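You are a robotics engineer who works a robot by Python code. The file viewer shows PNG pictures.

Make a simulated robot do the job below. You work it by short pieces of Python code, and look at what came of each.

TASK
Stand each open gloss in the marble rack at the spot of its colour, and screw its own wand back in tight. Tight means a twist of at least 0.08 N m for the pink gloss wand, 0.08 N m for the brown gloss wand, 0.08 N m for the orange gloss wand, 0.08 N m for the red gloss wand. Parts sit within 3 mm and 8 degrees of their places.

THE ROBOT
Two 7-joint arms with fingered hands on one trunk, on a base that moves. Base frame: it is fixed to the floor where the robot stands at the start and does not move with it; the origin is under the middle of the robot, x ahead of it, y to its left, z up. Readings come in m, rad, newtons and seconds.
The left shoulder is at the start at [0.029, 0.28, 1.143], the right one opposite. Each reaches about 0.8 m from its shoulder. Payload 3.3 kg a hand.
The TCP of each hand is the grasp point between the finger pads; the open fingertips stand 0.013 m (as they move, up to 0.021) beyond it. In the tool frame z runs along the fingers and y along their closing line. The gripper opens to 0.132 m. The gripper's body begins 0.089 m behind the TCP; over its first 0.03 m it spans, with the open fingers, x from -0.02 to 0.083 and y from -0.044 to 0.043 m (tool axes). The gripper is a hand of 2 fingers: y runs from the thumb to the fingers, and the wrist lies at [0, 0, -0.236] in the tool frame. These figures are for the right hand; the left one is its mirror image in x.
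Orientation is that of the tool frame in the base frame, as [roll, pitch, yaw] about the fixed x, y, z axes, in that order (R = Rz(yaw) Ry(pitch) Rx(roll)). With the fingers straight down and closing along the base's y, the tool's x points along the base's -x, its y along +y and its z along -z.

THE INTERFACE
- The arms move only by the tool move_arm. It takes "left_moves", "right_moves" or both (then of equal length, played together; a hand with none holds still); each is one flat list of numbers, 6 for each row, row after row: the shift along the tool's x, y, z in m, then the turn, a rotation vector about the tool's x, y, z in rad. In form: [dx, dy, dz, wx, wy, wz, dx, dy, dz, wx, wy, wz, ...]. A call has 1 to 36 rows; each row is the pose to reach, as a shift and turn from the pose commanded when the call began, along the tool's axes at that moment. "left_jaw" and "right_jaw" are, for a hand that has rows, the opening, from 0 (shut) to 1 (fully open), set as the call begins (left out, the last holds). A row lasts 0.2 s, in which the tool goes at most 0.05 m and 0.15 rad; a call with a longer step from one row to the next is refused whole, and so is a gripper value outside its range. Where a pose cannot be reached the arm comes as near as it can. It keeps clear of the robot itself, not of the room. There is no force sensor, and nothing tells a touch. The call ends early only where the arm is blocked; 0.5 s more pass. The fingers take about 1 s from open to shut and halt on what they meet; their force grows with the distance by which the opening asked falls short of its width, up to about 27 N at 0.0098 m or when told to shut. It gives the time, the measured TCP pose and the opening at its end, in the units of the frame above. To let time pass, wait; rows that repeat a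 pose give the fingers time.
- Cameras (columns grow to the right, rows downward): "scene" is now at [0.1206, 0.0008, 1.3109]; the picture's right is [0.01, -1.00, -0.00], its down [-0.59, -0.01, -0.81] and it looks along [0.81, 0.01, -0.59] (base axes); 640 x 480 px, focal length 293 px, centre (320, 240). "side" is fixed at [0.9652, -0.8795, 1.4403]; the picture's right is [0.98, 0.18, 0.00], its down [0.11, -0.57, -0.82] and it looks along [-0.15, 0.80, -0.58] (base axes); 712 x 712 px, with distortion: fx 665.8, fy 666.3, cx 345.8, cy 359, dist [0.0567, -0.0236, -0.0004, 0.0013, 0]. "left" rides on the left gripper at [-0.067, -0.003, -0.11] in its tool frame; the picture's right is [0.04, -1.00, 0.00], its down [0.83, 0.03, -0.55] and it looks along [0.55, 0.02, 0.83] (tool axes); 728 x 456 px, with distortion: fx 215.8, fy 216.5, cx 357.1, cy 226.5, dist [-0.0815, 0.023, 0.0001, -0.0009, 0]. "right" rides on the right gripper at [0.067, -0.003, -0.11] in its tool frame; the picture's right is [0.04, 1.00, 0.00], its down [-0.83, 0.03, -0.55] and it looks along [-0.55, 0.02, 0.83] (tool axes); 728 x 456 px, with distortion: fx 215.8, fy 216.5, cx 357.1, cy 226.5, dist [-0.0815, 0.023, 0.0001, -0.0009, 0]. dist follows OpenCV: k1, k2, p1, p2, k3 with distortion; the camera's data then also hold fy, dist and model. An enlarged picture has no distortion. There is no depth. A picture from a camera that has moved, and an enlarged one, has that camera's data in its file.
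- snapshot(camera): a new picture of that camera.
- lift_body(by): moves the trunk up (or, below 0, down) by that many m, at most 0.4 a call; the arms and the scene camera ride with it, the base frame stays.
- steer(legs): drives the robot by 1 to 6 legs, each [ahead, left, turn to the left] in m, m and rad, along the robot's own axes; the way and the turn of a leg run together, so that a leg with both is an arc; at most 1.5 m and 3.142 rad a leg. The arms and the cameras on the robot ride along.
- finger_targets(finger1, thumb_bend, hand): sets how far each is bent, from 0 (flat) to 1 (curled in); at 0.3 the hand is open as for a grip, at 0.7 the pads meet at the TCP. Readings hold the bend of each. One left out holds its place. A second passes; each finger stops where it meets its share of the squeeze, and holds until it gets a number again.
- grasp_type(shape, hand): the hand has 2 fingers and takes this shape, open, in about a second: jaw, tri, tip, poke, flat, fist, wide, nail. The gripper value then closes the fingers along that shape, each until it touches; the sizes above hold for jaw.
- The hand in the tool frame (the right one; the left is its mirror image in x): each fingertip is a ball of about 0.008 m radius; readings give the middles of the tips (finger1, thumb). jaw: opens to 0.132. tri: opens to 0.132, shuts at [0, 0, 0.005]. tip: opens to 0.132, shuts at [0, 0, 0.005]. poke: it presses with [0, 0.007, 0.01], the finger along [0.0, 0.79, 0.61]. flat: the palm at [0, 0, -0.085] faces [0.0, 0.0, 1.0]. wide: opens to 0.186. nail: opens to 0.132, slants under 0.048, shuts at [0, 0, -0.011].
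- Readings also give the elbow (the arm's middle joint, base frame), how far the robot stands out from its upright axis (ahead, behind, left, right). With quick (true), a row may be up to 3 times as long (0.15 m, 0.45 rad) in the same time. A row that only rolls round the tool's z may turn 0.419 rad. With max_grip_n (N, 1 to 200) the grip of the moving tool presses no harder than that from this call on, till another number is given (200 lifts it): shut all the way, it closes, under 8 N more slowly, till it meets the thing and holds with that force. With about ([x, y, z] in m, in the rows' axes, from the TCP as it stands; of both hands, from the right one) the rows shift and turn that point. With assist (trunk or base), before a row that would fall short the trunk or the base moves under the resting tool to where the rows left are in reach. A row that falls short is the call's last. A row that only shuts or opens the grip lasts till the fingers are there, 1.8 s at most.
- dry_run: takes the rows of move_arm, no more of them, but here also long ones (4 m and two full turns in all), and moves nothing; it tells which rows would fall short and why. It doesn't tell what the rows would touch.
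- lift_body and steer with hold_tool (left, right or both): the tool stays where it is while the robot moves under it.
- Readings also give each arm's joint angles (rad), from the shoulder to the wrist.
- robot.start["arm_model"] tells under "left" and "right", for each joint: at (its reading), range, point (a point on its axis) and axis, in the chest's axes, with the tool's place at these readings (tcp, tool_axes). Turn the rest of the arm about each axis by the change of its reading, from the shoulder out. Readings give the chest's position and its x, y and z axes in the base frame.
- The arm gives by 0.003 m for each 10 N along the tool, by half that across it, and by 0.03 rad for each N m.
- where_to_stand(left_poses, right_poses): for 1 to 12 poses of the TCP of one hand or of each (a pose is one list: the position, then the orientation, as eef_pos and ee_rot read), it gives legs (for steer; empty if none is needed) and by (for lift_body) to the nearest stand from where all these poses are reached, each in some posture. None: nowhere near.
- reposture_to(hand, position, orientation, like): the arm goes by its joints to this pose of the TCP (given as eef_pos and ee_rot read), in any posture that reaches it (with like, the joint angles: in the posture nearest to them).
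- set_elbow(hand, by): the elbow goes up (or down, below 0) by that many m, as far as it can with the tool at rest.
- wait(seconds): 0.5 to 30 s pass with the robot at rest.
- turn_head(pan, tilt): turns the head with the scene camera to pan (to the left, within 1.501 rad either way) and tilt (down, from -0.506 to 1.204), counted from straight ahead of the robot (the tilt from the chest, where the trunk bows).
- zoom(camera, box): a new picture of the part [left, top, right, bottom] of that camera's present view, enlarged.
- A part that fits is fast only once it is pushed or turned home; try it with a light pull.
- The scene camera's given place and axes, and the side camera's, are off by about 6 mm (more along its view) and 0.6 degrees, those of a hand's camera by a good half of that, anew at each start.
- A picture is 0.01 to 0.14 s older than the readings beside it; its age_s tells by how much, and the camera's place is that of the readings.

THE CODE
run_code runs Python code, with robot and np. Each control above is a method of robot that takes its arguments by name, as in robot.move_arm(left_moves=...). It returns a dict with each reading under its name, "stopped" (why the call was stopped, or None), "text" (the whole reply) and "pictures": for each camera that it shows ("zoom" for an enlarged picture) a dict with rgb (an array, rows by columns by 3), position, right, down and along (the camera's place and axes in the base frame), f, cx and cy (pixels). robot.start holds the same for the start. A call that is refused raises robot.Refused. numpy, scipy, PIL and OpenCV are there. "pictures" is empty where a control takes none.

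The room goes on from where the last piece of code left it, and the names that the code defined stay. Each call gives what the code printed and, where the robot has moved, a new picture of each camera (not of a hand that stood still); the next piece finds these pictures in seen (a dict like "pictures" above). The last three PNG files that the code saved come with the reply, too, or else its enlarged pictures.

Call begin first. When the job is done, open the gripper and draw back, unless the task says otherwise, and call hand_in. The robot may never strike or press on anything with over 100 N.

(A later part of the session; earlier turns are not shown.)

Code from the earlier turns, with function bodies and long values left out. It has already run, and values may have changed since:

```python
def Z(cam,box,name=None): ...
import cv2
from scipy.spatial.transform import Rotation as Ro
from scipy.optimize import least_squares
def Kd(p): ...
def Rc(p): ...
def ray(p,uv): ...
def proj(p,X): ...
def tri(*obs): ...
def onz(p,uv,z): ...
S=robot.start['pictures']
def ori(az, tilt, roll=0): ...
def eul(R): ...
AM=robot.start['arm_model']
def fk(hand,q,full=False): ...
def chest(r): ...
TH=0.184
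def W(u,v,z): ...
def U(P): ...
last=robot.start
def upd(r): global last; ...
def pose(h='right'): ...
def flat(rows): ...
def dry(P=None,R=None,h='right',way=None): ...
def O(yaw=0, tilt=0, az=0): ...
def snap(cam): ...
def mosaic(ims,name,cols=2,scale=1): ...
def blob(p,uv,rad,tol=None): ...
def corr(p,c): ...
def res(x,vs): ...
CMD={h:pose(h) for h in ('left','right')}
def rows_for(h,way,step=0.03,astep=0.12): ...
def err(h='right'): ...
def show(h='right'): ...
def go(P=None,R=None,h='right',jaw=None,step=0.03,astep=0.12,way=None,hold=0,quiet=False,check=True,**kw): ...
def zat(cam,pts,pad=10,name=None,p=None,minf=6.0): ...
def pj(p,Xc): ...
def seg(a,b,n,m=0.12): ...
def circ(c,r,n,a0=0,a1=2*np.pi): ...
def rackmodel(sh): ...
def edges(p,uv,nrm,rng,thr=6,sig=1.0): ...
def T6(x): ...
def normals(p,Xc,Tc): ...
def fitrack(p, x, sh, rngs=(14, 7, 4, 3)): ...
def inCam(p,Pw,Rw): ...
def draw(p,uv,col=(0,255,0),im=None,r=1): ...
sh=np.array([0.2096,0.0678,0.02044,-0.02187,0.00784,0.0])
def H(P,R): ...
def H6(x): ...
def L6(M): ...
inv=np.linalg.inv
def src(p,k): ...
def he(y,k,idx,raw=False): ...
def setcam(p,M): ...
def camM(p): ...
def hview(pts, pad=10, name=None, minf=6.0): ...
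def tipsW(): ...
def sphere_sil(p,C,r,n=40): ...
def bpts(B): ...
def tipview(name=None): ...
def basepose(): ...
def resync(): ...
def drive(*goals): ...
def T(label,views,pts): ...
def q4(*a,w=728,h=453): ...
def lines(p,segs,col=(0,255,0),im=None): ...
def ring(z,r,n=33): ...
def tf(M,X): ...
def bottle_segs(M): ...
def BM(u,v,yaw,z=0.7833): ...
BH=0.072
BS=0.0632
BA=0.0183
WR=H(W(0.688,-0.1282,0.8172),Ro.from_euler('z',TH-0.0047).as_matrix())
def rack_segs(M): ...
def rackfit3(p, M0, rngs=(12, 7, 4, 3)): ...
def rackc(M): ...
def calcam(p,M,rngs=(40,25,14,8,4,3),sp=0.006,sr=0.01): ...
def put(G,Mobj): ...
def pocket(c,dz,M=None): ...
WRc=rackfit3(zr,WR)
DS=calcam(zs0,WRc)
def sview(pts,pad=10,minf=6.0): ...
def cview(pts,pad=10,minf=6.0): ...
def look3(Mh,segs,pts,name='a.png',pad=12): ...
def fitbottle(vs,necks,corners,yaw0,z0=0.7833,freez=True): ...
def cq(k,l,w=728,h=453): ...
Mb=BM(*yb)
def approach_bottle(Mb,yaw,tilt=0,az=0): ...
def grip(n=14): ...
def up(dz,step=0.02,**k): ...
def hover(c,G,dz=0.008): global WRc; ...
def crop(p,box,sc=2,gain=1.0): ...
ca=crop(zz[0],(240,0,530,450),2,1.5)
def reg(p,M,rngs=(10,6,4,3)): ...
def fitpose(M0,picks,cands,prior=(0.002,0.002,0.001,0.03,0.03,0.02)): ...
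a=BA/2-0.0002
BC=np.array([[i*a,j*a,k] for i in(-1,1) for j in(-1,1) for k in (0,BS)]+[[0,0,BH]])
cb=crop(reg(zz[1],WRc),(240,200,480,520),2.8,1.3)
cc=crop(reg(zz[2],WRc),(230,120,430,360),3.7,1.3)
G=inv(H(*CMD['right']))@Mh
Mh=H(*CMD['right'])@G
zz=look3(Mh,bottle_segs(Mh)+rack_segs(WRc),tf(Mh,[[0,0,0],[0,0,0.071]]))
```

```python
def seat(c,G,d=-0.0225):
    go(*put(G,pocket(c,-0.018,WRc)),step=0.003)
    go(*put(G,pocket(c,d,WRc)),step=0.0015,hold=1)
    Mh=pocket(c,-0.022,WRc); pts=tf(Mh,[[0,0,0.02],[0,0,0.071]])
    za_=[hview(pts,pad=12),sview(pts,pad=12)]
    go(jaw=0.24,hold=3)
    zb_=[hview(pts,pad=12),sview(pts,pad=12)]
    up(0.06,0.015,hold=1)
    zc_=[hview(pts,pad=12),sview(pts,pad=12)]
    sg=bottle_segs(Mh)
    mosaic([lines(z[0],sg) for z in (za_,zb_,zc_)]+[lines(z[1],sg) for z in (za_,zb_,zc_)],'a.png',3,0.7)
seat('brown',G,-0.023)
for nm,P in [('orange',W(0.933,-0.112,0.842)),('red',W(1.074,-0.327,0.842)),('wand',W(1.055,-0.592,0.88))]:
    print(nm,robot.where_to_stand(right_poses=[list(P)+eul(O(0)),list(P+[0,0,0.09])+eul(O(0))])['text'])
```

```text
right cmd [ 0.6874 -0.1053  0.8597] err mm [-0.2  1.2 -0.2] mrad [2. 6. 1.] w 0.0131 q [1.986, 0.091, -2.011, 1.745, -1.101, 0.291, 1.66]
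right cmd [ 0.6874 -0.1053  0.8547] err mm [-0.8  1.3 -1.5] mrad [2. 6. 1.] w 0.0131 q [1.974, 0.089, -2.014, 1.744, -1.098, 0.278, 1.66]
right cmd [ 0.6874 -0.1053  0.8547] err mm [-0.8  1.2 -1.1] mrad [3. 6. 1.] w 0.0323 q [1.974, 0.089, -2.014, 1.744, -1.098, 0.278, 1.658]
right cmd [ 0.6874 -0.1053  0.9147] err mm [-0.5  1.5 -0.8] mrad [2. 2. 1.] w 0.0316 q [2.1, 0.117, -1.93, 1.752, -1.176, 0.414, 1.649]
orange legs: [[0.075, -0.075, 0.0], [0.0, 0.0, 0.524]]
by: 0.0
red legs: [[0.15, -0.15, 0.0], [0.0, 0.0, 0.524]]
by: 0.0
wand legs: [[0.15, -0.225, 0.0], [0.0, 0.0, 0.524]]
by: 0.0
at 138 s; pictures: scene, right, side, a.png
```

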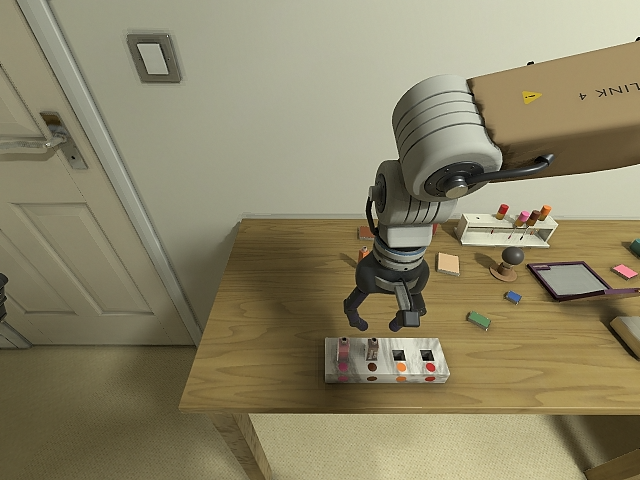

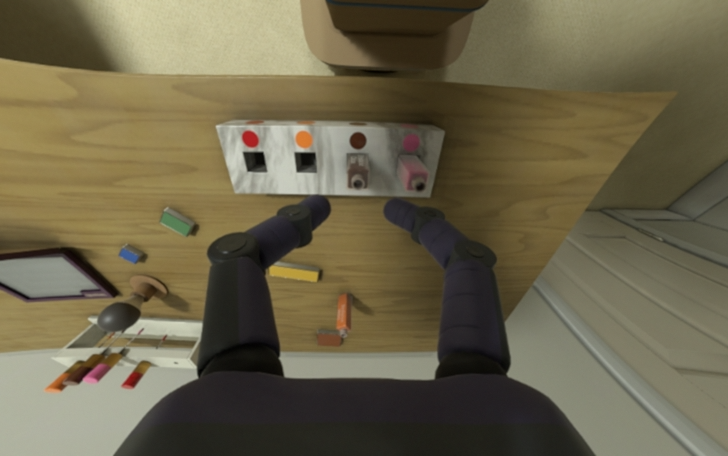

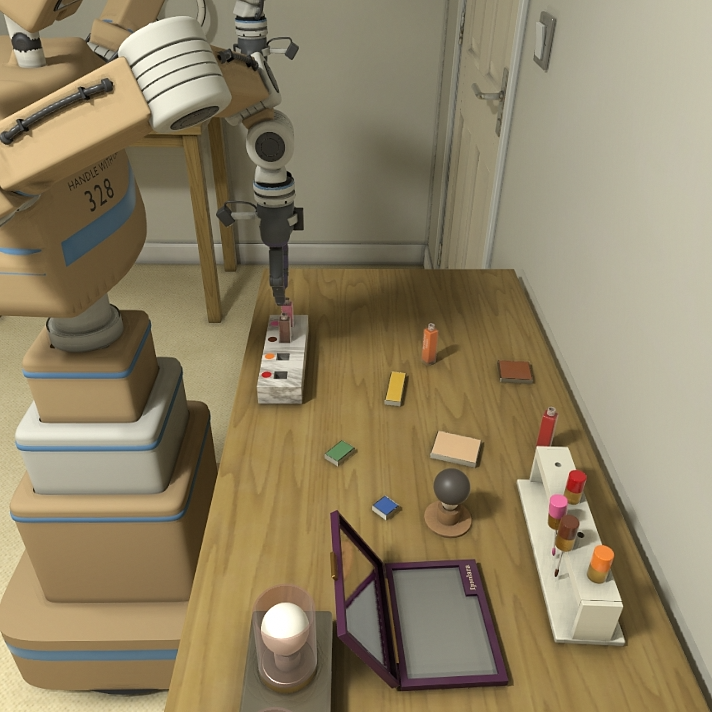

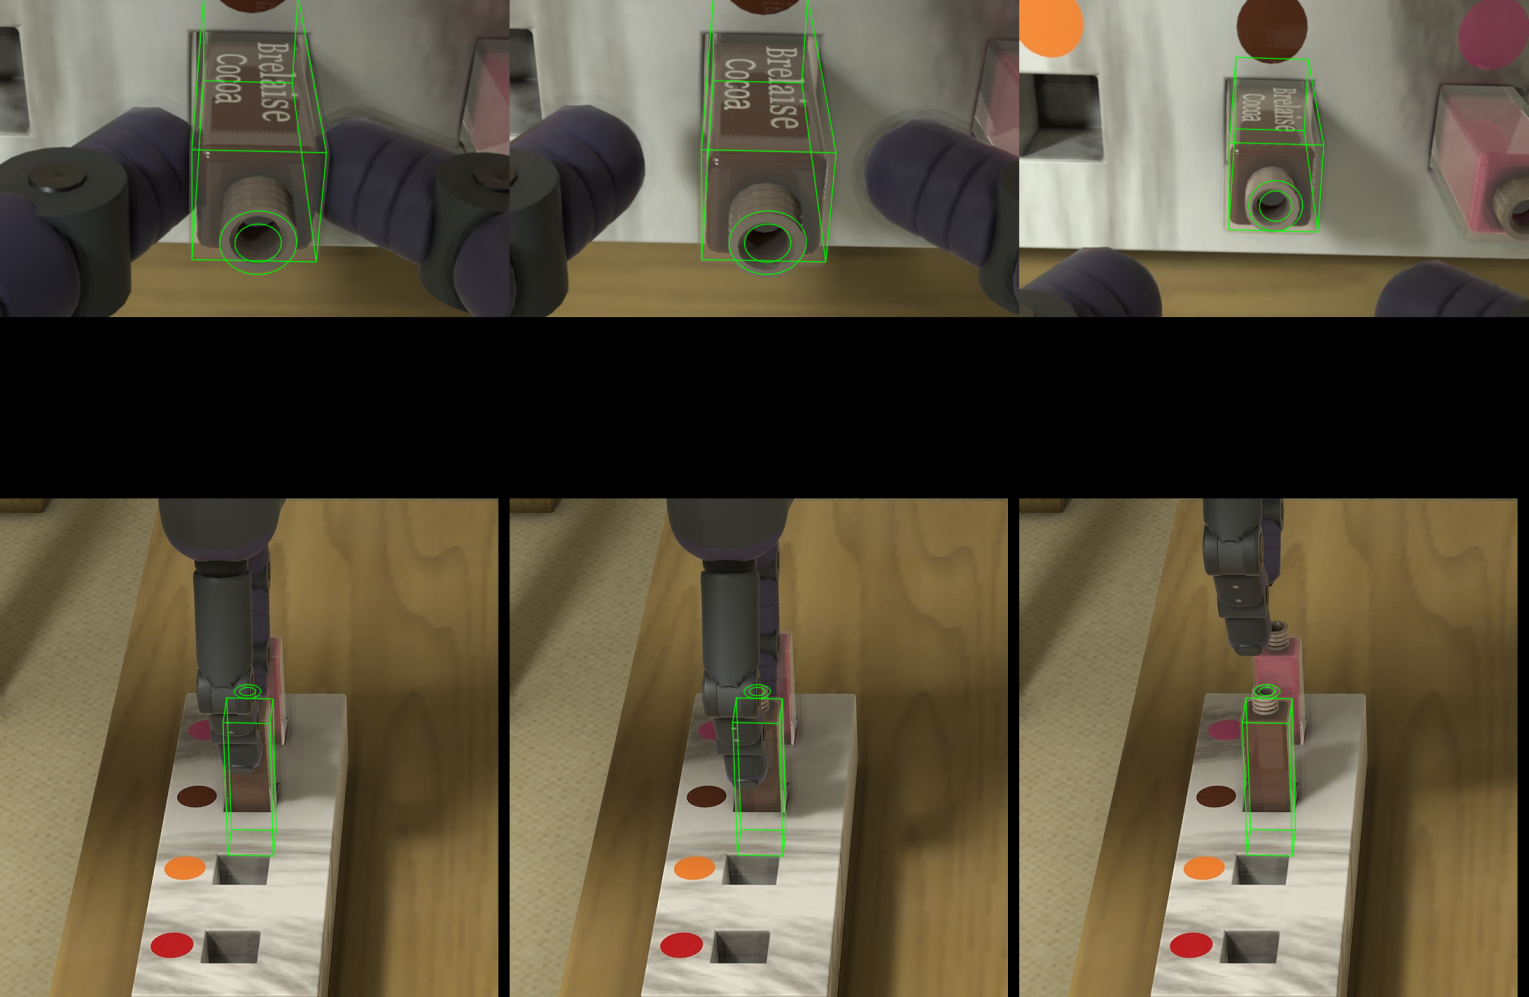

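```python
sd=setcam(S['side'],camM(S['side'])@DS)
xy,hd=basepose(); b=U(np.r_[xy,0])
for uv in [(147,225),(135,262),(100,303),(65,316),(20,310)]:
    o,v=ray(sd,uv); o=U(o); v=U(v)
    print(uv,[ (o+v*(b[1]+dv-o[1])/v[1]-b).round(3) for dv in (-0.17,-0.1,0,0.1,0.17)])
def ik(P,R,st,dz=0,q0=None,h='right'):
    Rb=Ro.from_euler('z',TH+st[2]).as_matrix(); cR=Rb@Ro.from_euler('y',0.045).as_matrix(); cp=W(st[0],st[1],1.144+dz)+Rb@[0.014,0,0]
    rg=np.array(AM[h]['range']); q0=np.clip(np.array(q0 if q0 is not None else [2.1,0.3,-2.1,1.2,-1.0,0.6,1.0]),rg[:,0]+.02,rg[:,1]-.02)
    def f(q):
        p,T_=fk(h,q); return np.r_[(cp+cR@p-P)*1000,Ro.from_matrix(cR@T_@R.T).as_rotvec()*300,(q-q0)*0.3]
    s=least_squares(f,q0,bounds=(rg[:,0]+.01,rg[:,1]-.01)); el=cp+cR@fk(h,s.x,True)[2][3]
    return np.linalg.norm(s.fun[:6]).round(1),s.x.round(2),U(el).round(2)
for nm,P,sts in [('orange',(0.933,-0.112),[(0.39,-0.05,0.52),(0.38,-0.03,0.7),(0.41,-0.03,0.52)]),('red',(1.074,-0.327),[(0.46,-0.16,0.52),(0.46,-0.2,0.8),(0.45,-0.22,1.0)]),('wand',(1.055,-0.592),[(0.46,-0.3,0.52),(0.45,-0.38,0.7),(0.44,-0.42,0.9)])]:
    for st in sts:
        for z_ in (0.842,0.95): print(nm,st,z_,*ik(W(*P,z_),O(0),st))
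```

```text
(147, 225) [array([ 0.194, -0.17 ,  1.053]), array([ 0.173, -0.1  ,  1.022]), array([ 0.143, -0.   ,  0.976]), array([0.113, 0.1  , 0.931]), array([0.092, 0.17 , 0.899])]
(135, 262) [array([ 0.169, -0.17 ,  0.996]), array([ 0.146, -0.1  ,  0.96 ]), array([ 0.113, -0.   ,  0.908]), array([0.08 , 0.1  , 0.856]), array([0.057, 0.17 , 0.819])]
(100, 303) [array([ 0.107, -0.17 ,  0.927]), array([ 0.079, -0.1  ,  0.885]), array([ 0.038, -0.   ,  0.825]), array([-0.002,  0.1  ,  0.765]), array([-0.03 ,  0.17 ,  0.723])]
(65, 316) [array([ 0.051, -0.17 ,  0.903]), array([ 0.018, -0.1  ,  0.859]), array([-0.029, -0.   ,  0.796]), array([-0.075,  0.1  ,  0.733]), array([-0.108,  0.17 ,  0.689])]
(20, 310) [array([-0.013, -0.17 ,  0.912]), array([-0.051, -0.1  ,  0.868]), array([-0.105, -0.   ,  0.806]), array([-0.158,  0.1  ,  0.744]), array([-0.196,  0.17 ,  0.701])]
orange (0.39, -0.05, 0.52) 0.842 0.0 [ 1.97  0.59 -2.23  1.55 -1.13  0.31  1.45] [ 0.84 -0.28  1.22]
orange (0.39, -0.05, 0.52) 0.95 0.0 [ 2.22  0.56 -2.21  1.52 -1.31  0.52  1.39] [ 0.81 -0.28  1.28]
orange (0.38, -0.03, 0.7) 0.842 0.0 [ 2.12  0.96 -2.34  1.81 -1.18  0.2   1.48] [ 0.86 -0.29  1.22]
orange (0.38, -0.03, 0.7) 0.95 0.0 [ 2.4   0.92 -2.3   1.78 -1.42  0.42  1.43] [ 0.84 -0.3   1.27]
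orange (0.41, -0.03, 0.52) 0.842 0.0 [ 2.01  0.67 -2.24  1.71 -1.12  0.26  1.51] [ 0.86 -0.29  1.22]
orange (0.41, -0.03, 0.52) 0.95 0.0 [ 2.27  0.65 -2.2   1.69 -1.31  0.48  1.46] [ 0.83 -0.29  1.28]
red (0.46, -0.16, 0.52) 0.842 0.0 [ 1.99  0.73 -2.38  1.27 -1.12  0.42  1.04] [ 0.91 -0.44  1.21]
red (0.46, -0.16, 0.52) 0.95 0.0 [ 2.24  0.66 -2.43  1.21 -1.33  0.6   0.93] [ 0.89 -0.43  1.27]
red (0.46, -0.2, 0.8) 0.842 0.0 [ 2.21  1.21 -2.4   1.62 -1.3   0.19  1.15] [ 0.95 -0.48  1.19]
red (0.46, -0.2, 0.8) 0.95 12.4 [ 2.55  1.08 -2.56  1.58 -1.46  0.39  1.12] [ 0.94 -0.47  1.25]
red (0.45, -0.22, 1.0) 0.842 24.7 [ 2.46  1.48 -2.56  1.6  -1.46  0.07  1.09] [ 0.97 -0.46  1.16]
red (0.45, -0.22, 1.0) 0.95 91.4 [ 2.46  1.23 -2.56  1.44 -1.46  0.29  1.09] [ 0.98 -0.42  1.21]
wand (0.46, -0.3, 0.52) 0.842 0.0 [ 2.16  1.06 -2.5   1.39 -1.18  0.33  0.79] [ 0.87 -0.67  1.21]
wand (0.46, -0.3, 0.52) 0.95 0.0 [ 2.44  0.97 -2.55  1.32 -1.44  0.47  0.68] [ 0.86 -0.66  1.26]
wand (0.45, -0.38, 0.7) 0.842 0.0 [ 2.24  1.26 -2.41  1.57 -1.33  0.18  0.95] [ 0.9  -0.72  1.19]
wand (0.45, -0.38, 0.7) 0.95 26.4 [ 2.52  1.1  -2.56  1.5  -1.46  0.37  0.93] [ 0.9  -0.7   1.24]
wand (0.44, -0.42, 0.9) 0.842 24.0 [ 2.46  1.48 -2.56  1.57 -1.46  0.08  0.96] [ 0.93 -0.71  1.16]
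wand (0.44, -0.42, 0.9) 0.95 91.1 [ 2.45  1.23 -2.56  1.39 -1.46  0.29  0.95] [ 0.95 -0.67  1.21]
at 138 s; pictures: none, as the robot has not moved
```

```python
go(W(0.68,-0.25,0.98),O(0),jaw=0.35)
drive((0.315,-0.05,0.52),(0.39,-0.05,0.52))
robot.turn_head(pan=-0.5,tilt=0.7)
B=W(0.933,-0.112,0.783); bv=[]
go(B+[0,0,0.18],O(0.3))
for du,dv,z_,yaw in [(0,0,0.95,0.3),(0.0,0.0,0.92,0.9),(-0.03,0,0.92,0.3),(0,0,0.92,-0.3)]:
    go(B+W(du,dv,z_-0.783),O(yaw),hold=2); bv.append(hview(bpts(B),pad=4))
mosaic(bv,'b.png')
```

```text
right cmd [ 0.68 -0.25  0.98] err mm [-0.6  0.8 -0.3] mrad [ 3. -3.  2.] w 0.0455 q [2.382, 0.525, -2.08, 1.969, -1.234, 0.564, 1.368]
base [ 0.3893 -0.0503] 0.5248106719043004
right cmd [ 0.8236 -0.0756  0.98  ] err mm [0.6 0.3 0.5] mrad [-1.  4. -0.] w 0.0455 q [2.381, 0.52, -2.08, 1.963, -1.237, 0.569, 1.367]
right cmd [ 0.933 -0.112  0.963] err mm [-1.6  1.5 -0.4] mrad [-2.  6.  4.] w 0.0455 q [2.286, 0.536, -2.267, 1.532, -1.286, 0.579, 1.098]
right cmd [ 0.933 -0.112  0.95 ] err mm [-1.4  1.7 -0.7] mrad [-2.  6.  4.] w 0.0455 q [2.258, 0.55, -2.264, 1.548, -1.267, 0.548, 1.112]
right cmd [ 0.933 -0.112  0.92 ] err mm [-1.4  0.2 -0.9] mrad [-4. -0.  1.] w 0.0455 q [2.208, 0.56, -2.29, 1.583, -1.194, 0.489, 0.557]
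right cmd [ 0.903 -0.112  0.92 ] err mm [-1.4  0.7 -0.7] mrad [-4.  6. -4.] w 0.0455 q [2.173, 0.632, -2.138, 1.724, -1.29, 0.407, 1.25]
right cmd [ 0.933 -0.112  0.92 ] err mm [-1.3  1.8 -0.8] mrad [-5.  7. -2.] w 0.0455 q [2.157, 0.583, -2.194, 1.555, -1.281, 0.457, 1.723]
at 153 s; pictures: scene, right, left, side, b.png
```

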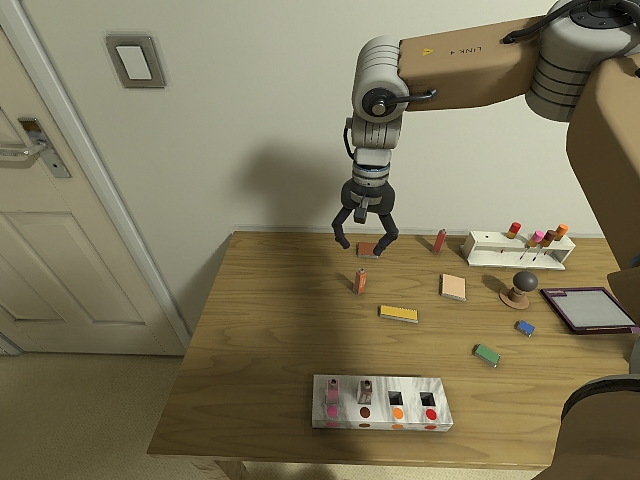

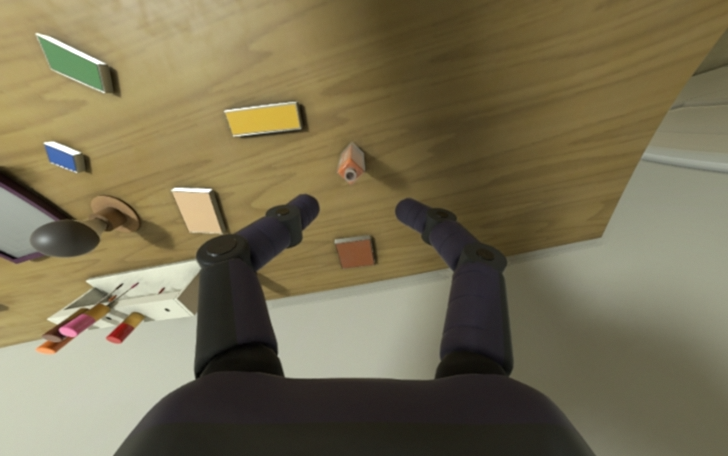

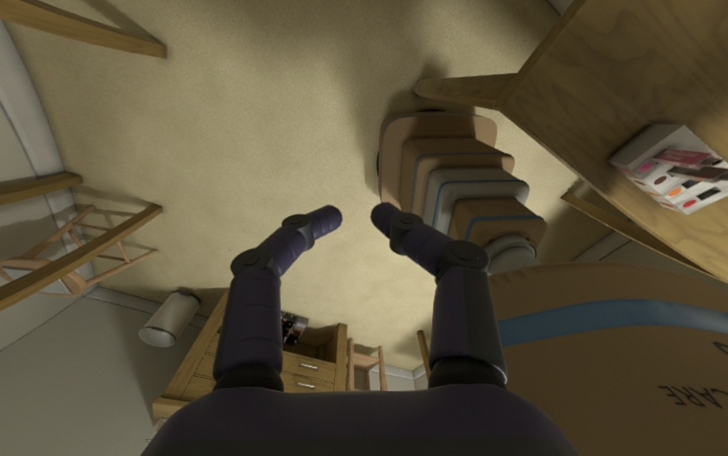

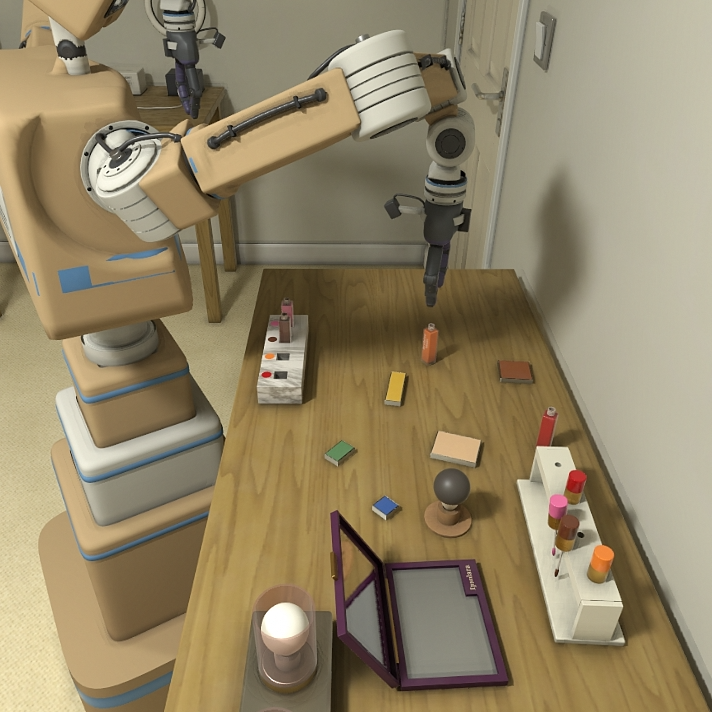

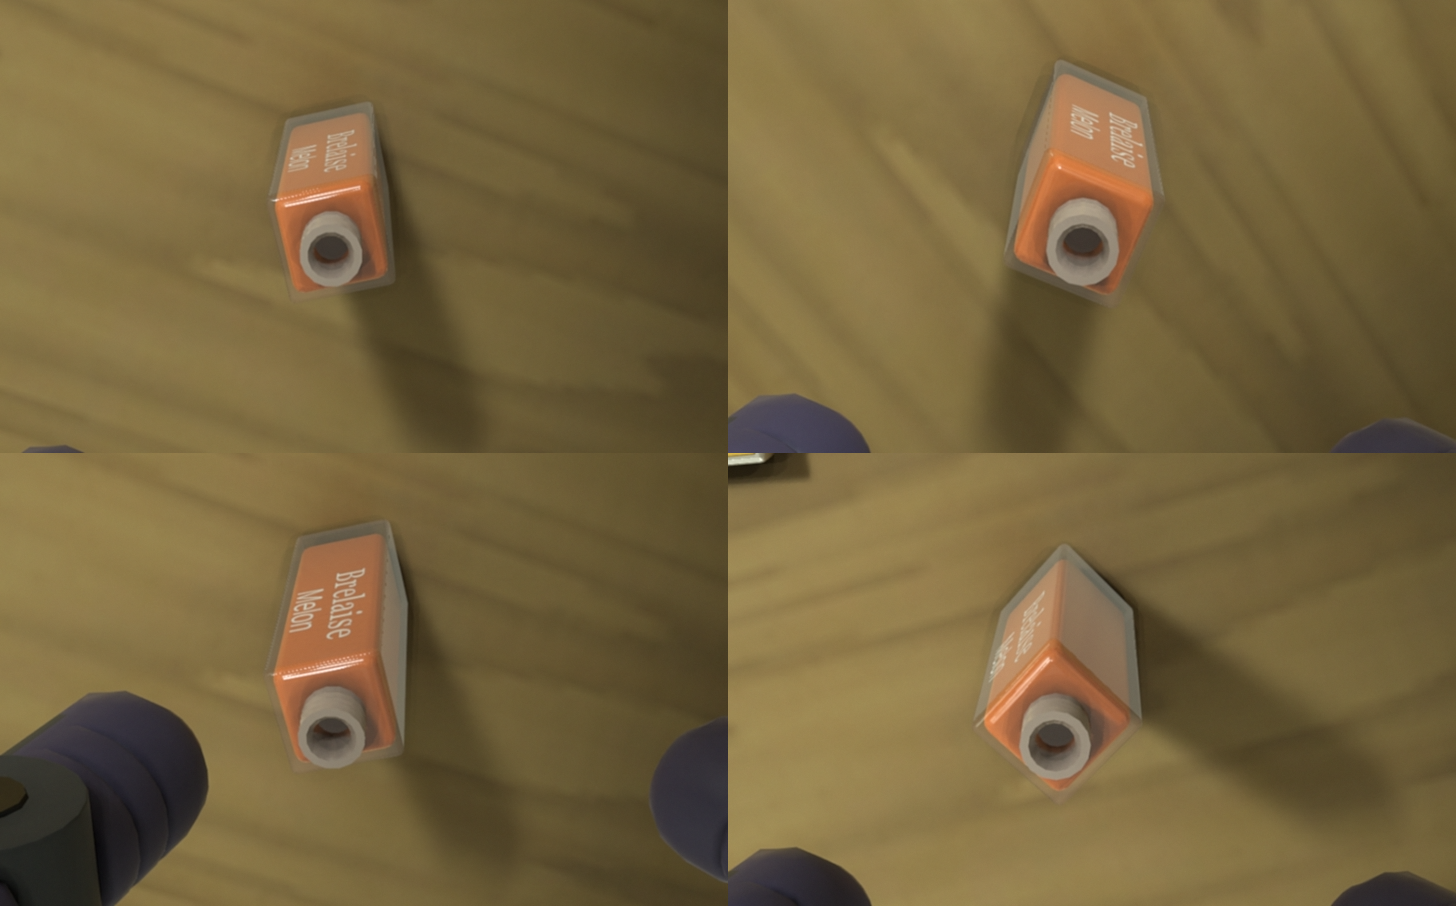

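```python
yb=fitbottle(bv,q4((330.5,257),(1082,251),(332,739),(1055,745)),
  [cq(0,[(269,194),(396,282),(290,300),(371,101),(286,118)]),cq(1,[(1004,264),(1114,309),(1165,198),(1057,59),(1147,95)]),cq(2,[(266,672),(405,753),(293,773),(388,519),(297,536)]),cq(3,[(973,724),(1058,806),(1142,720),(1063,542),(1133,609)])],0.52)
Mb=BM(*yb)
mosaic([lines(p,bottle_segs(Mb)) for p in bv],'b.png',2,0.7)
z=approach_bottle(Mb,yb[2])
```

```text
bottle [ 0.9312 -0.1177  0.5337  0.7851] rms 2.750771263663611
right cmd [ 0.9312 -0.1177  0.8938] err mm [-0.9  0.8 -0.8] mrad [-3.  3. -1.] w 0.0363 q [2.152, 0.59, -2.286, 1.607, -1.164, 0.428, 0.937]
right cmd [ 0.9312 -0.1177  0.8438] err mm [-0.7  1.8 -0.8] mrad [-3.  5. -4.] w 0.0363 q [1.988, 0.62, -2.213, 1.583, -1.152, 0.3, 0.923]
at 156 s; pictures: scene, right, side, b.png, a.png
```

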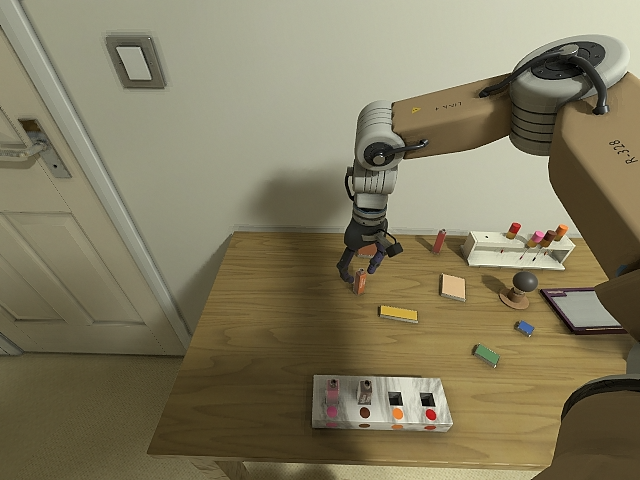

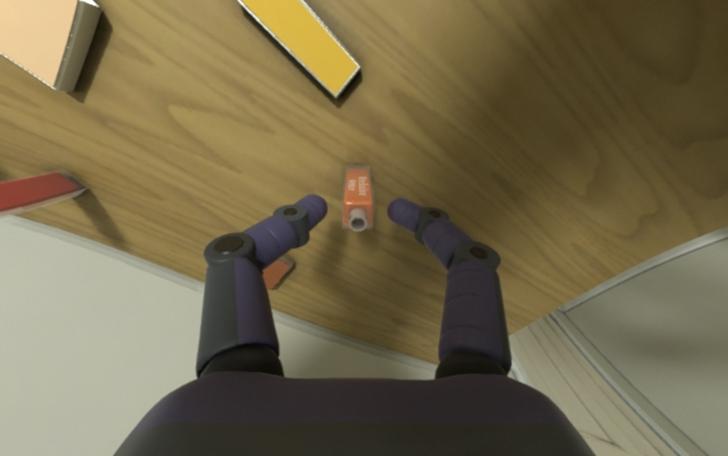

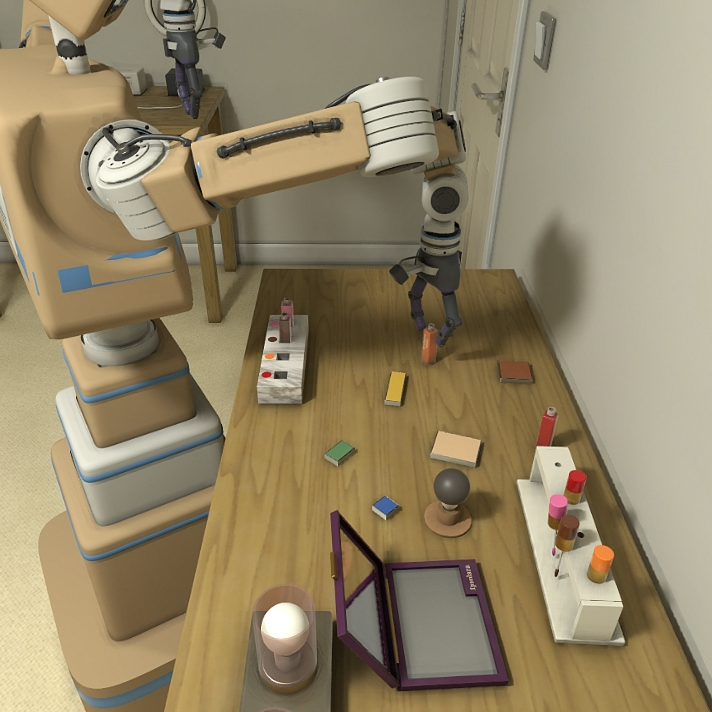

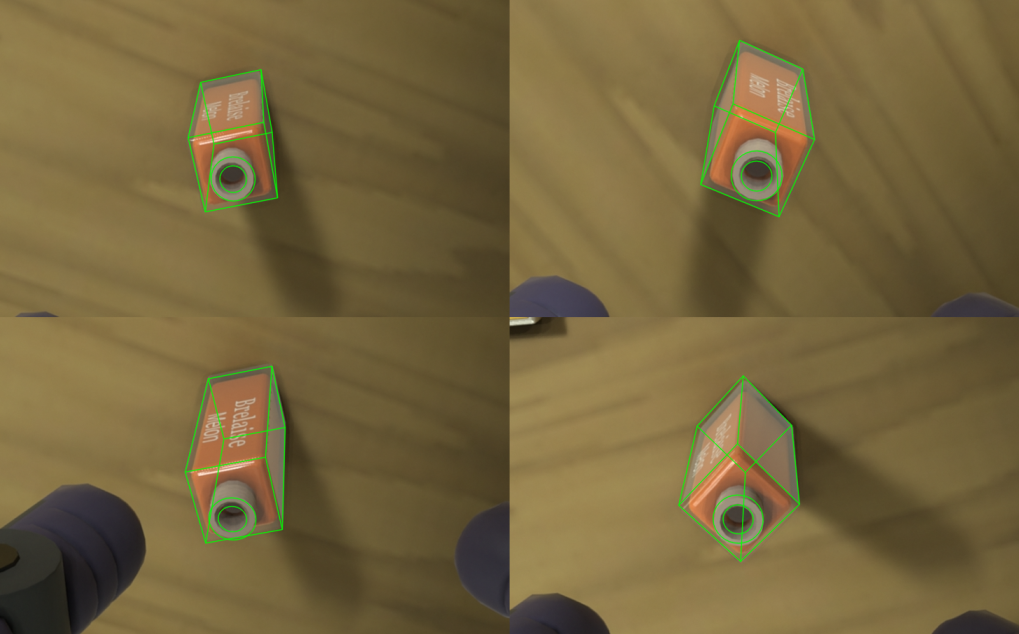

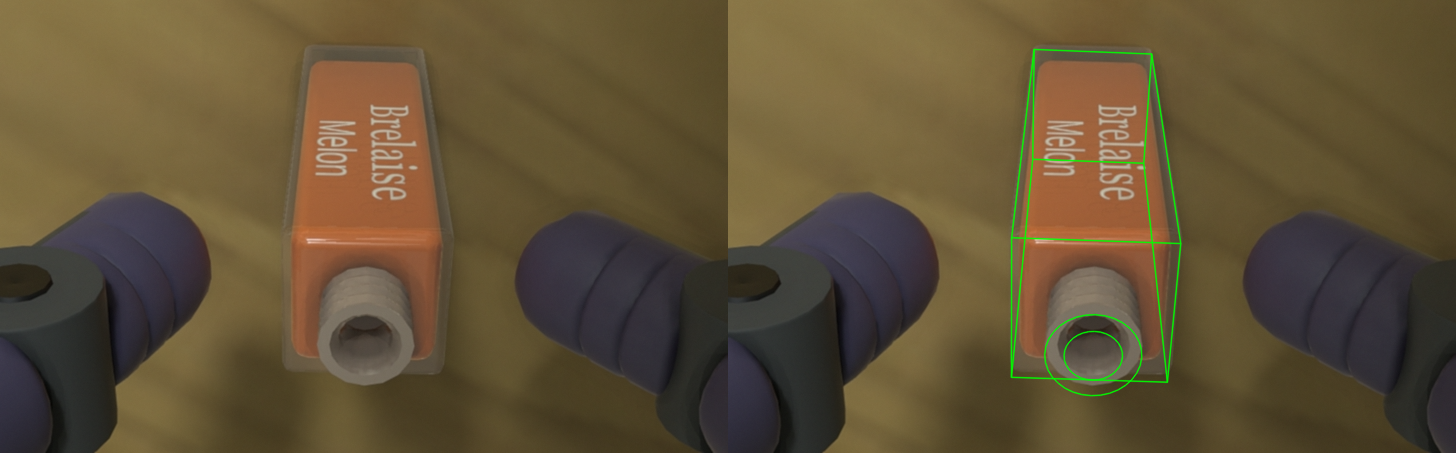

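```python
Mb=BM(yb[0]-0.0002,yb[1],yb[2],0.7835)
up(-0.0016,hold=1)
grip(); G=inv(H(*CMD['right']))@Mb
up(0.012,0.006); up(0.13)
go(W(0.83,-0.10,0.985),O(0.52))
drive((0.315,-0.0,0.52),(0.315,-0.0,0))
robot.turn_head(pan=0,tilt=0.7)
zz=hover('orange',G)
def crops3(zz,name='b.png'):
    global ca,cb,cc
    ca=crop(zz[0],(240,0,530,450),2,1.4); cb=crop(reg(zz[1],WRc),(240,200,480,520),2.8,1.3); cc=crop(reg(zz[2],WRc),(220,120,420,360),3.7,1.3)
    mosaic([ca,cb,cc],name,3)
crops3(zz)
```

```text
right cmd [ 0.9312 -0.1177  0.8422] err mm [-1.5  2.8 -1.9] mrad [-2.  5. -2.] w 0.0363 q [1.984, 0.618, -2.213, 1.583, -1.148, 0.297, 0.925]
grip 0.0152 [[-0.0002, 0.0146, 0.0058], [-0.0002, -0.0151, 0.0042]]
right cmd [ 0.9312 -0.1177  0.8542] err mm [-1.2  3.1 -0.8] mrad [-2.  6. -2.] w 0.0152 q [2.011, 0.62, -2.204, 1.588, -1.173, 0.314, 0.923]
right cmd [ 0.9312 -0.1177  0.9842] err mm [-0.7  1.2 -1.3] mrad [-4.  4. -5.] w 0.0152 q [2.33, 0.541, -2.251, 1.515, -1.351, 0.613, 0.826]
right cmd [ 0.83  -0.1    0.985] err mm [-0.8  2.3 -1.8] mrad [-5.  6.  1.] w 0.0152 q [2.405, 0.592, -2.086, 1.991, -1.283, 0.574, 1.316]
base [ 0.3137 -0.0007] -0.005452367822963156
right cmd [ 0.6701 -0.2638  0.985 ] err mm [-0.2 -0.8 -1.4] mrad [-4.  5. -0.] w 0.0154 q [2.405, 0.595, -2.084, 1.998, -1.281, 0.569, 1.321]
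right cmd [ 0.6881 -0.1533  0.9459] err mm [ 0.9  1.  -0.1] mrad [-7.  8. -6.] w 0.0154 q [2.225, 0.262, -1.997, 1.833, -1.176, 0.508, 1.548]
right cmd [ 0.6881 -0.1533  0.8959] err mm [-0.3  0.5 -1.3] mrad [-3.  6. -4.] w 0.0154 q [2.107, 0.26, -2.03, 1.854, -1.133, 0.372, 1.567]
rack fit [ 0.62 -0.08 -0.25  2.04] res 0.18 127
right cmd [ 0.6887 -0.1534  0.8836] err mm [ 0.8 -0.2  0.2] mrad [-3.  6. -6.] w 0.0154 q [2.077, 0.257, -2.04, 1.847, -1.121, 0.342, 1.564]
rack fit [-0.75 -0.   -0.25  1.82] res 0.19 127
at 172 s; pictures: scene, right, left, side, a.png
```

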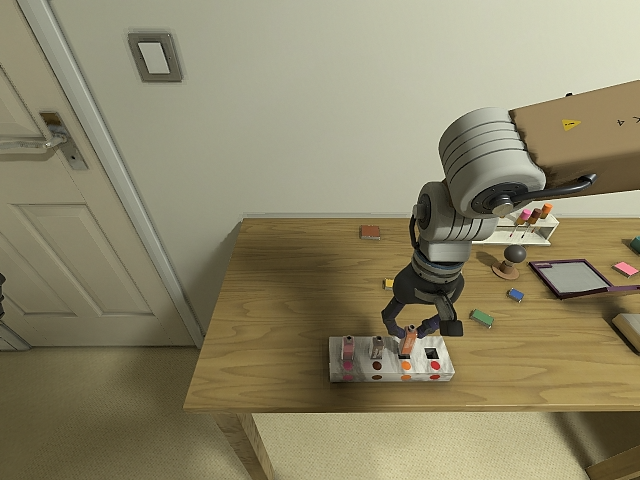

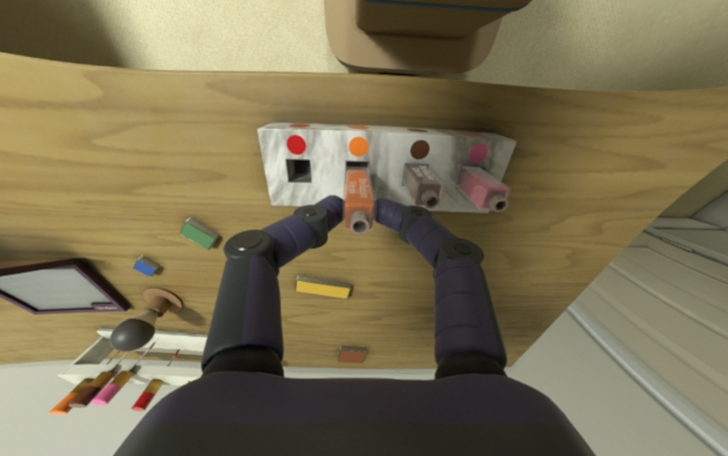

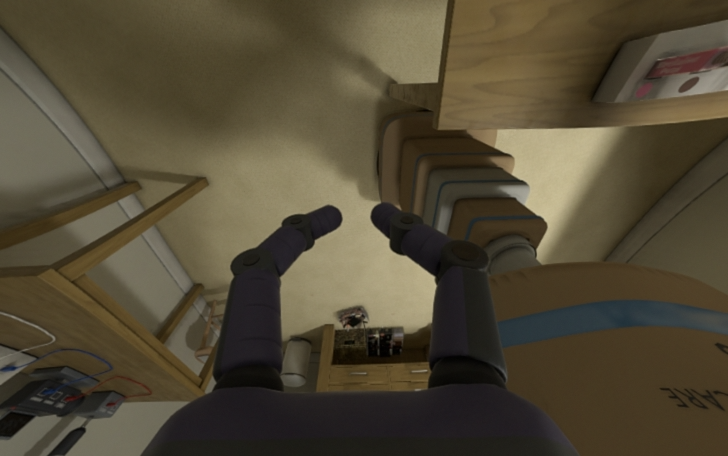

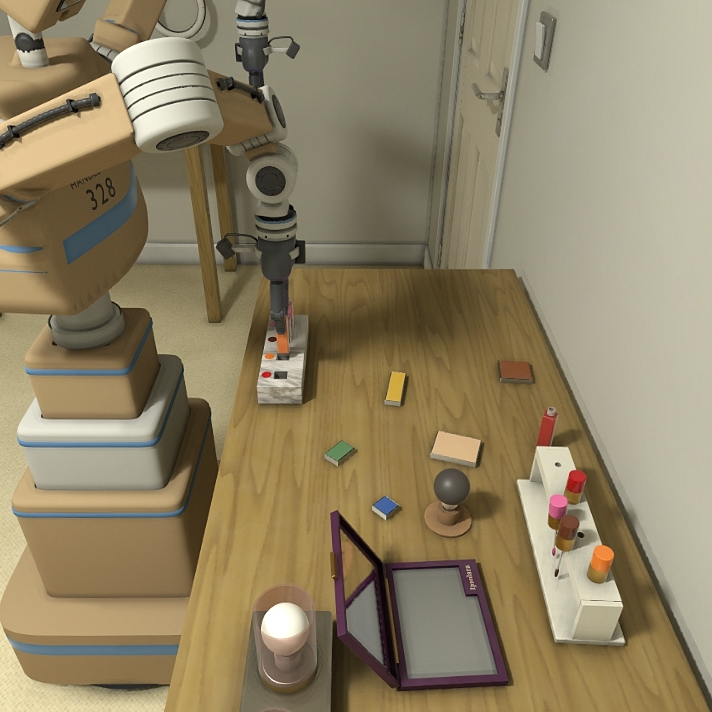

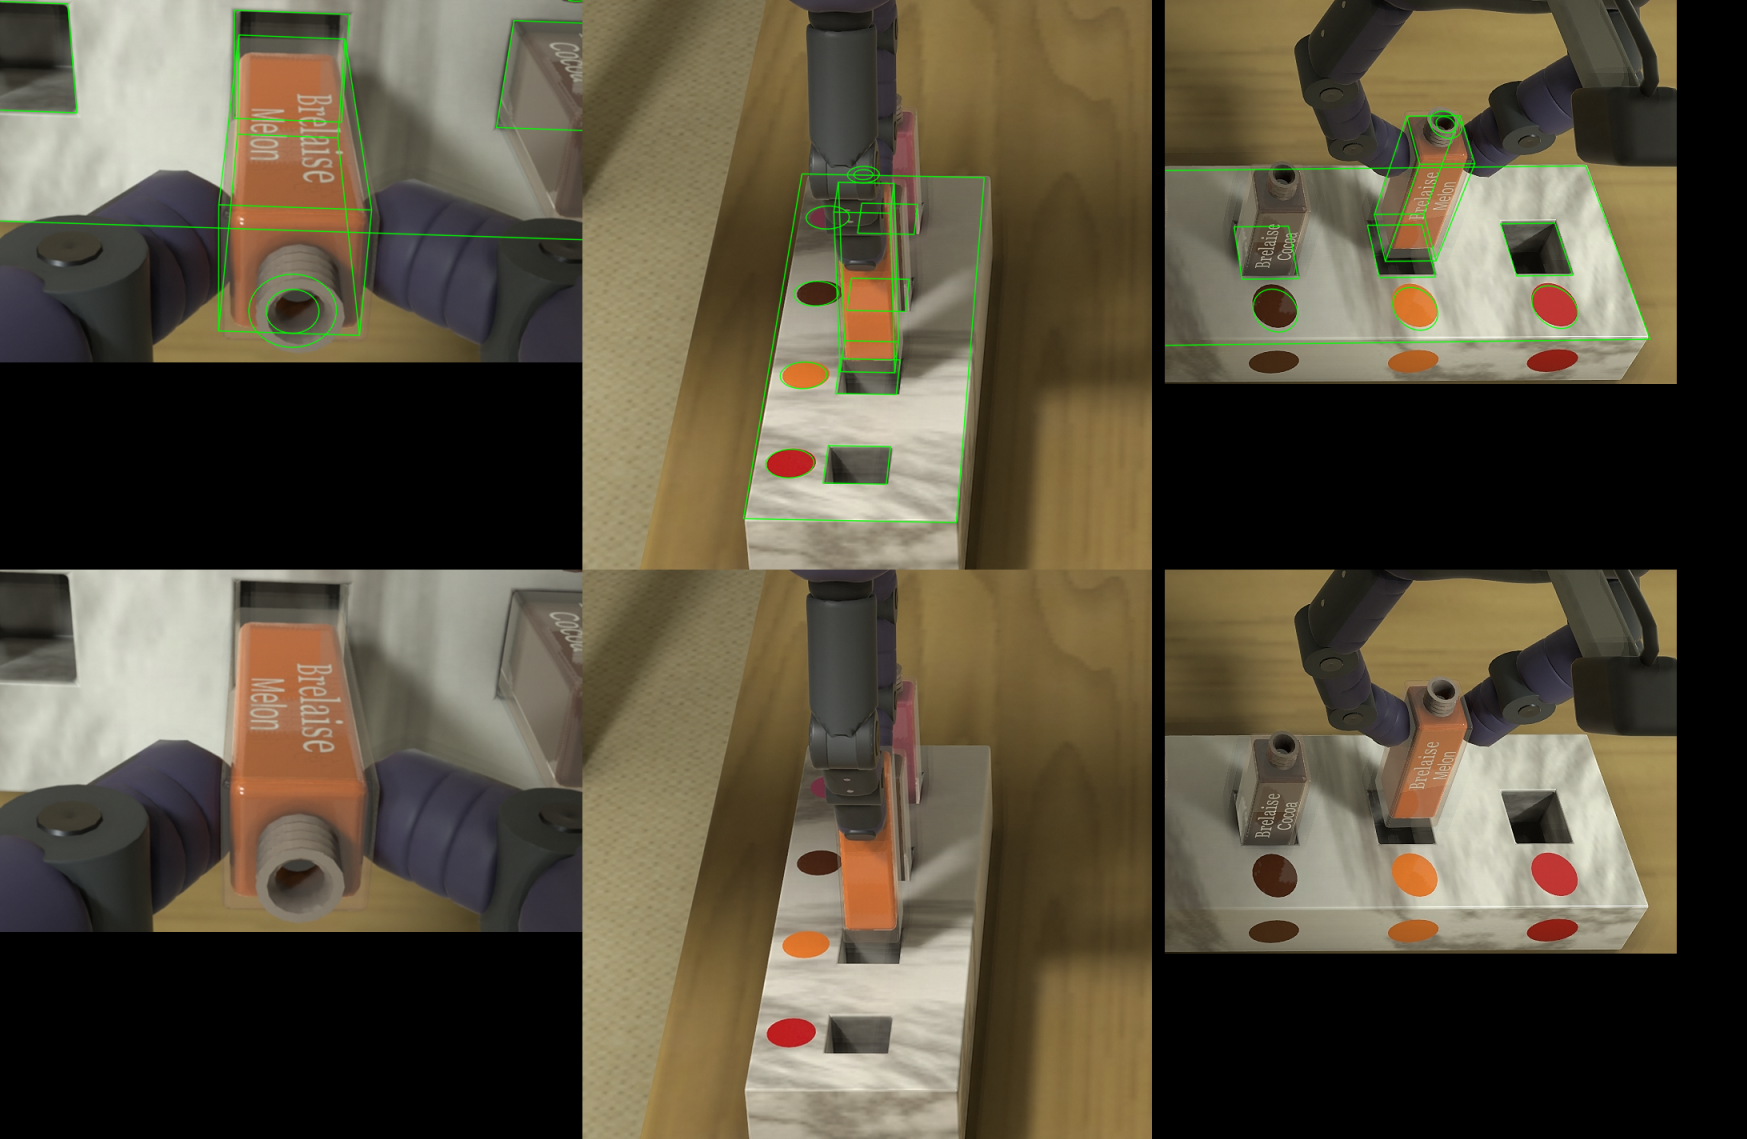

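View /workdir/runs/start0/b.png

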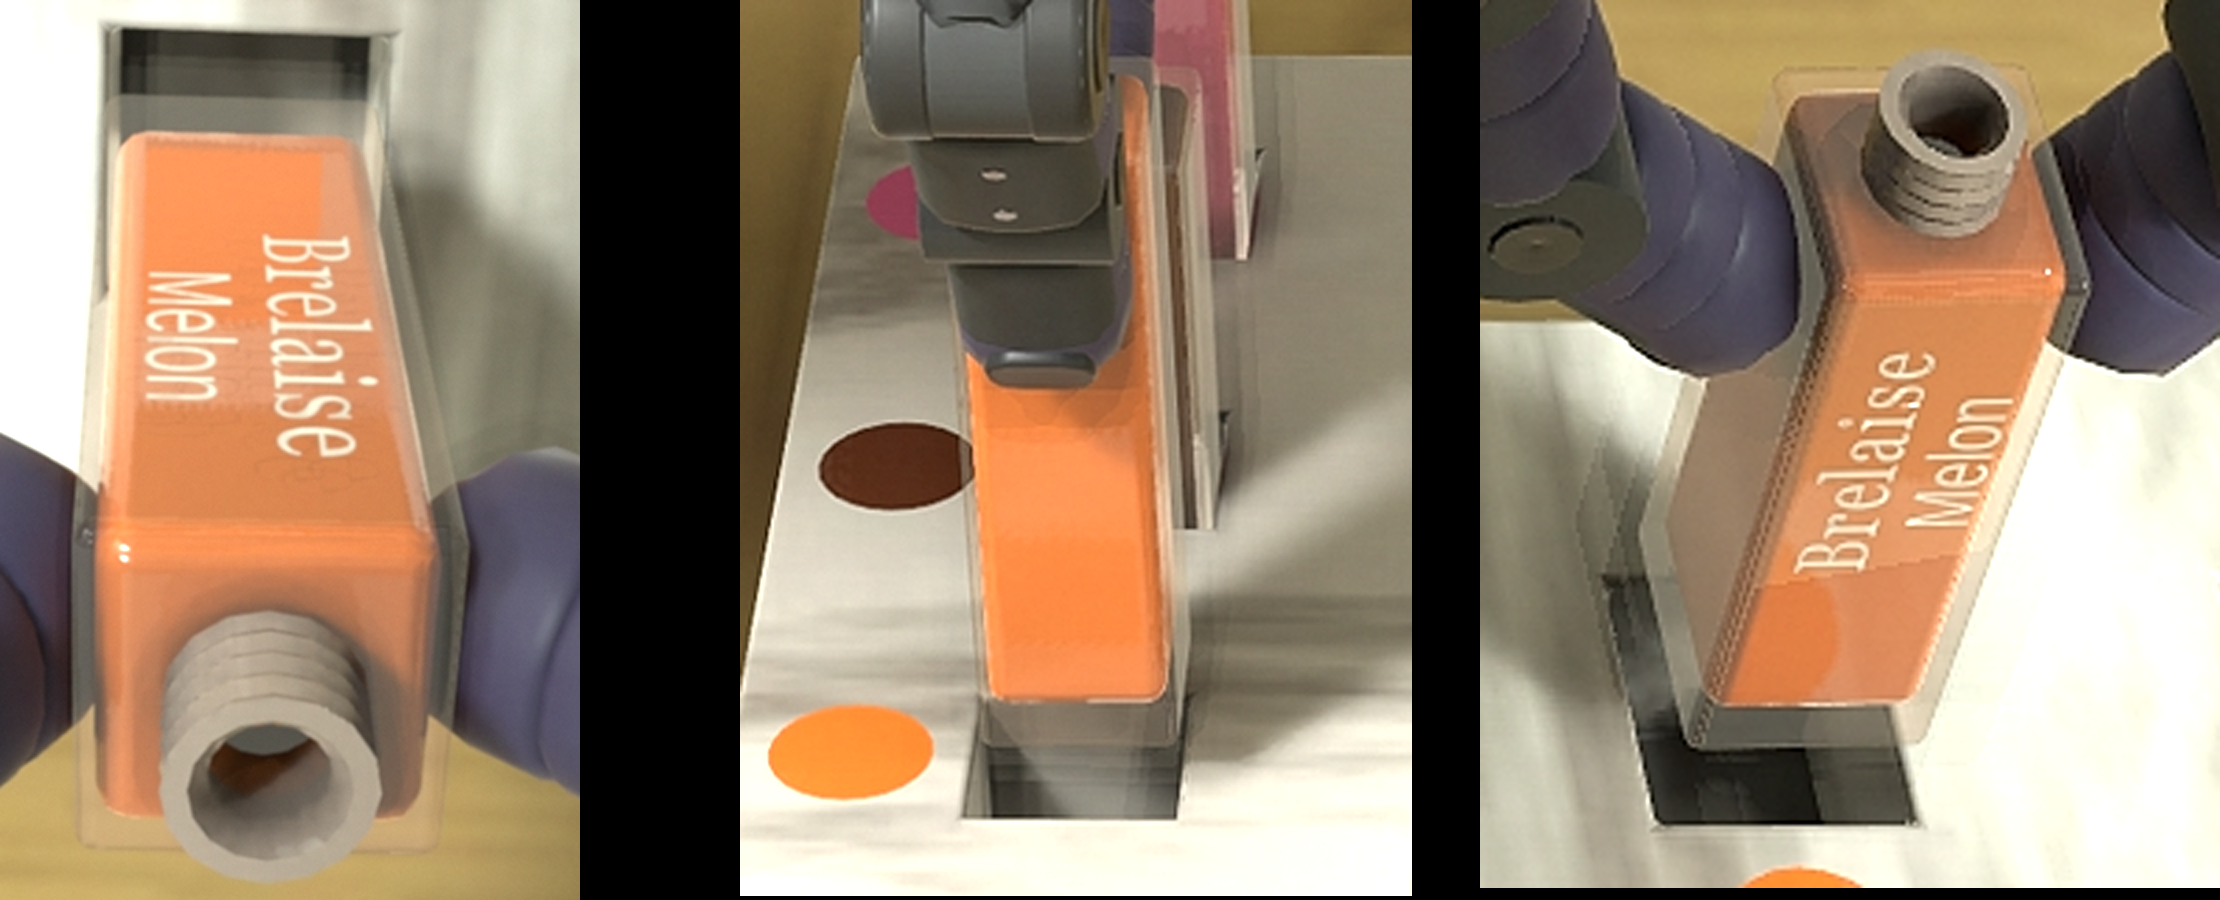

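```python
def reg(p,M,rngs=(12,7,4,3)):
    # refit a fixed camera to the rack: shift, plus a turn of the scene about the rack's middle
    X,Tt=rackmodel(sh); C0=camM(p); y=np.zeros(4); c=H(M[:3,3],np.eye(3))
    def Cof(y): return c@H(np.zeros(3),Ro.from_euler('z',y[3]).as_matrix())@inv(c)@C0@H(y[:3],np.eye(3))
    for rng in rngs:
        A=inv(Cof(y))@M; uv,n=normals(p,tf(A,X),Tt@A[:3,:3].T); e,ok=edges(p,uv,n,rng,12)
        s=least_squares(lambda y:np.r_[((pj(p,tf(inv(Cof(y))@M,X))-e)*n).sum(1)[ok],y[:3]/0.001,y[3]/0.005],y,loss='cauchy',f_scale=max(0.5,rng/6),x_scale=1e-3); y=s.x
    return setcam(p,Cof(y))
crops3(zz)
Mh=H(*CMD['right'])@G
Mh=fitpose(Mh,[(ca,[(271,789),(78,846),(440,854),(108,95),(374,103),(73,524),(468,538)]),(cb,[(242,746),(437,746)]),(cc,[(210,750),(445,748),(472,107),(291,69),(552,67)])],BC)
print(L6(inv(pocket('orange',0,WRc))@Mh)*1000)
G=inv(H(*CMD['right']))@Mh
def enter(c,G):
    go(*put(G,pocket(c,0.003,WRc)),step=0.003,hold=1)
    go(*put(G,pocket(c,-0.005,WRc)),step=0.002,hold=1)
    Mh=H(*CMD['right'])@G
    return look3(Mh,bottle_segs(Mh)+rack_segs(WRc),tf(Mh,[[0,0,0],[0,0,0.071]]))
zz=enter('orange',G)
```

```text
pose change mm/mrad [  0.3  -0.6   0.  -19.8   6.7   0.9] rms mm 0.42
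[  0.9831  -0.5966   8.2841 -19.7833   6.6962  -0.9064]
right cmd [ 0.6873 -0.1539  0.8784] err mm [ 0.9 -0.9 -0.6] mrad [-2.  5.  0.] w 0.0154 q [2.063, 0.284, -2.042, 1.874, -1.103, 0.309, 1.56]
right cmd [ 0.6873 -0.1539  0.8704] err mm [ 1.5 -0.7  0.3] mrad [-2.  5.  0.] w 0.0154 q [2.046, 0.283, -2.049, 1.869, -1.096, 0.291, 1.557]
at 174 s; pictures: scene, right, side, a.png
```

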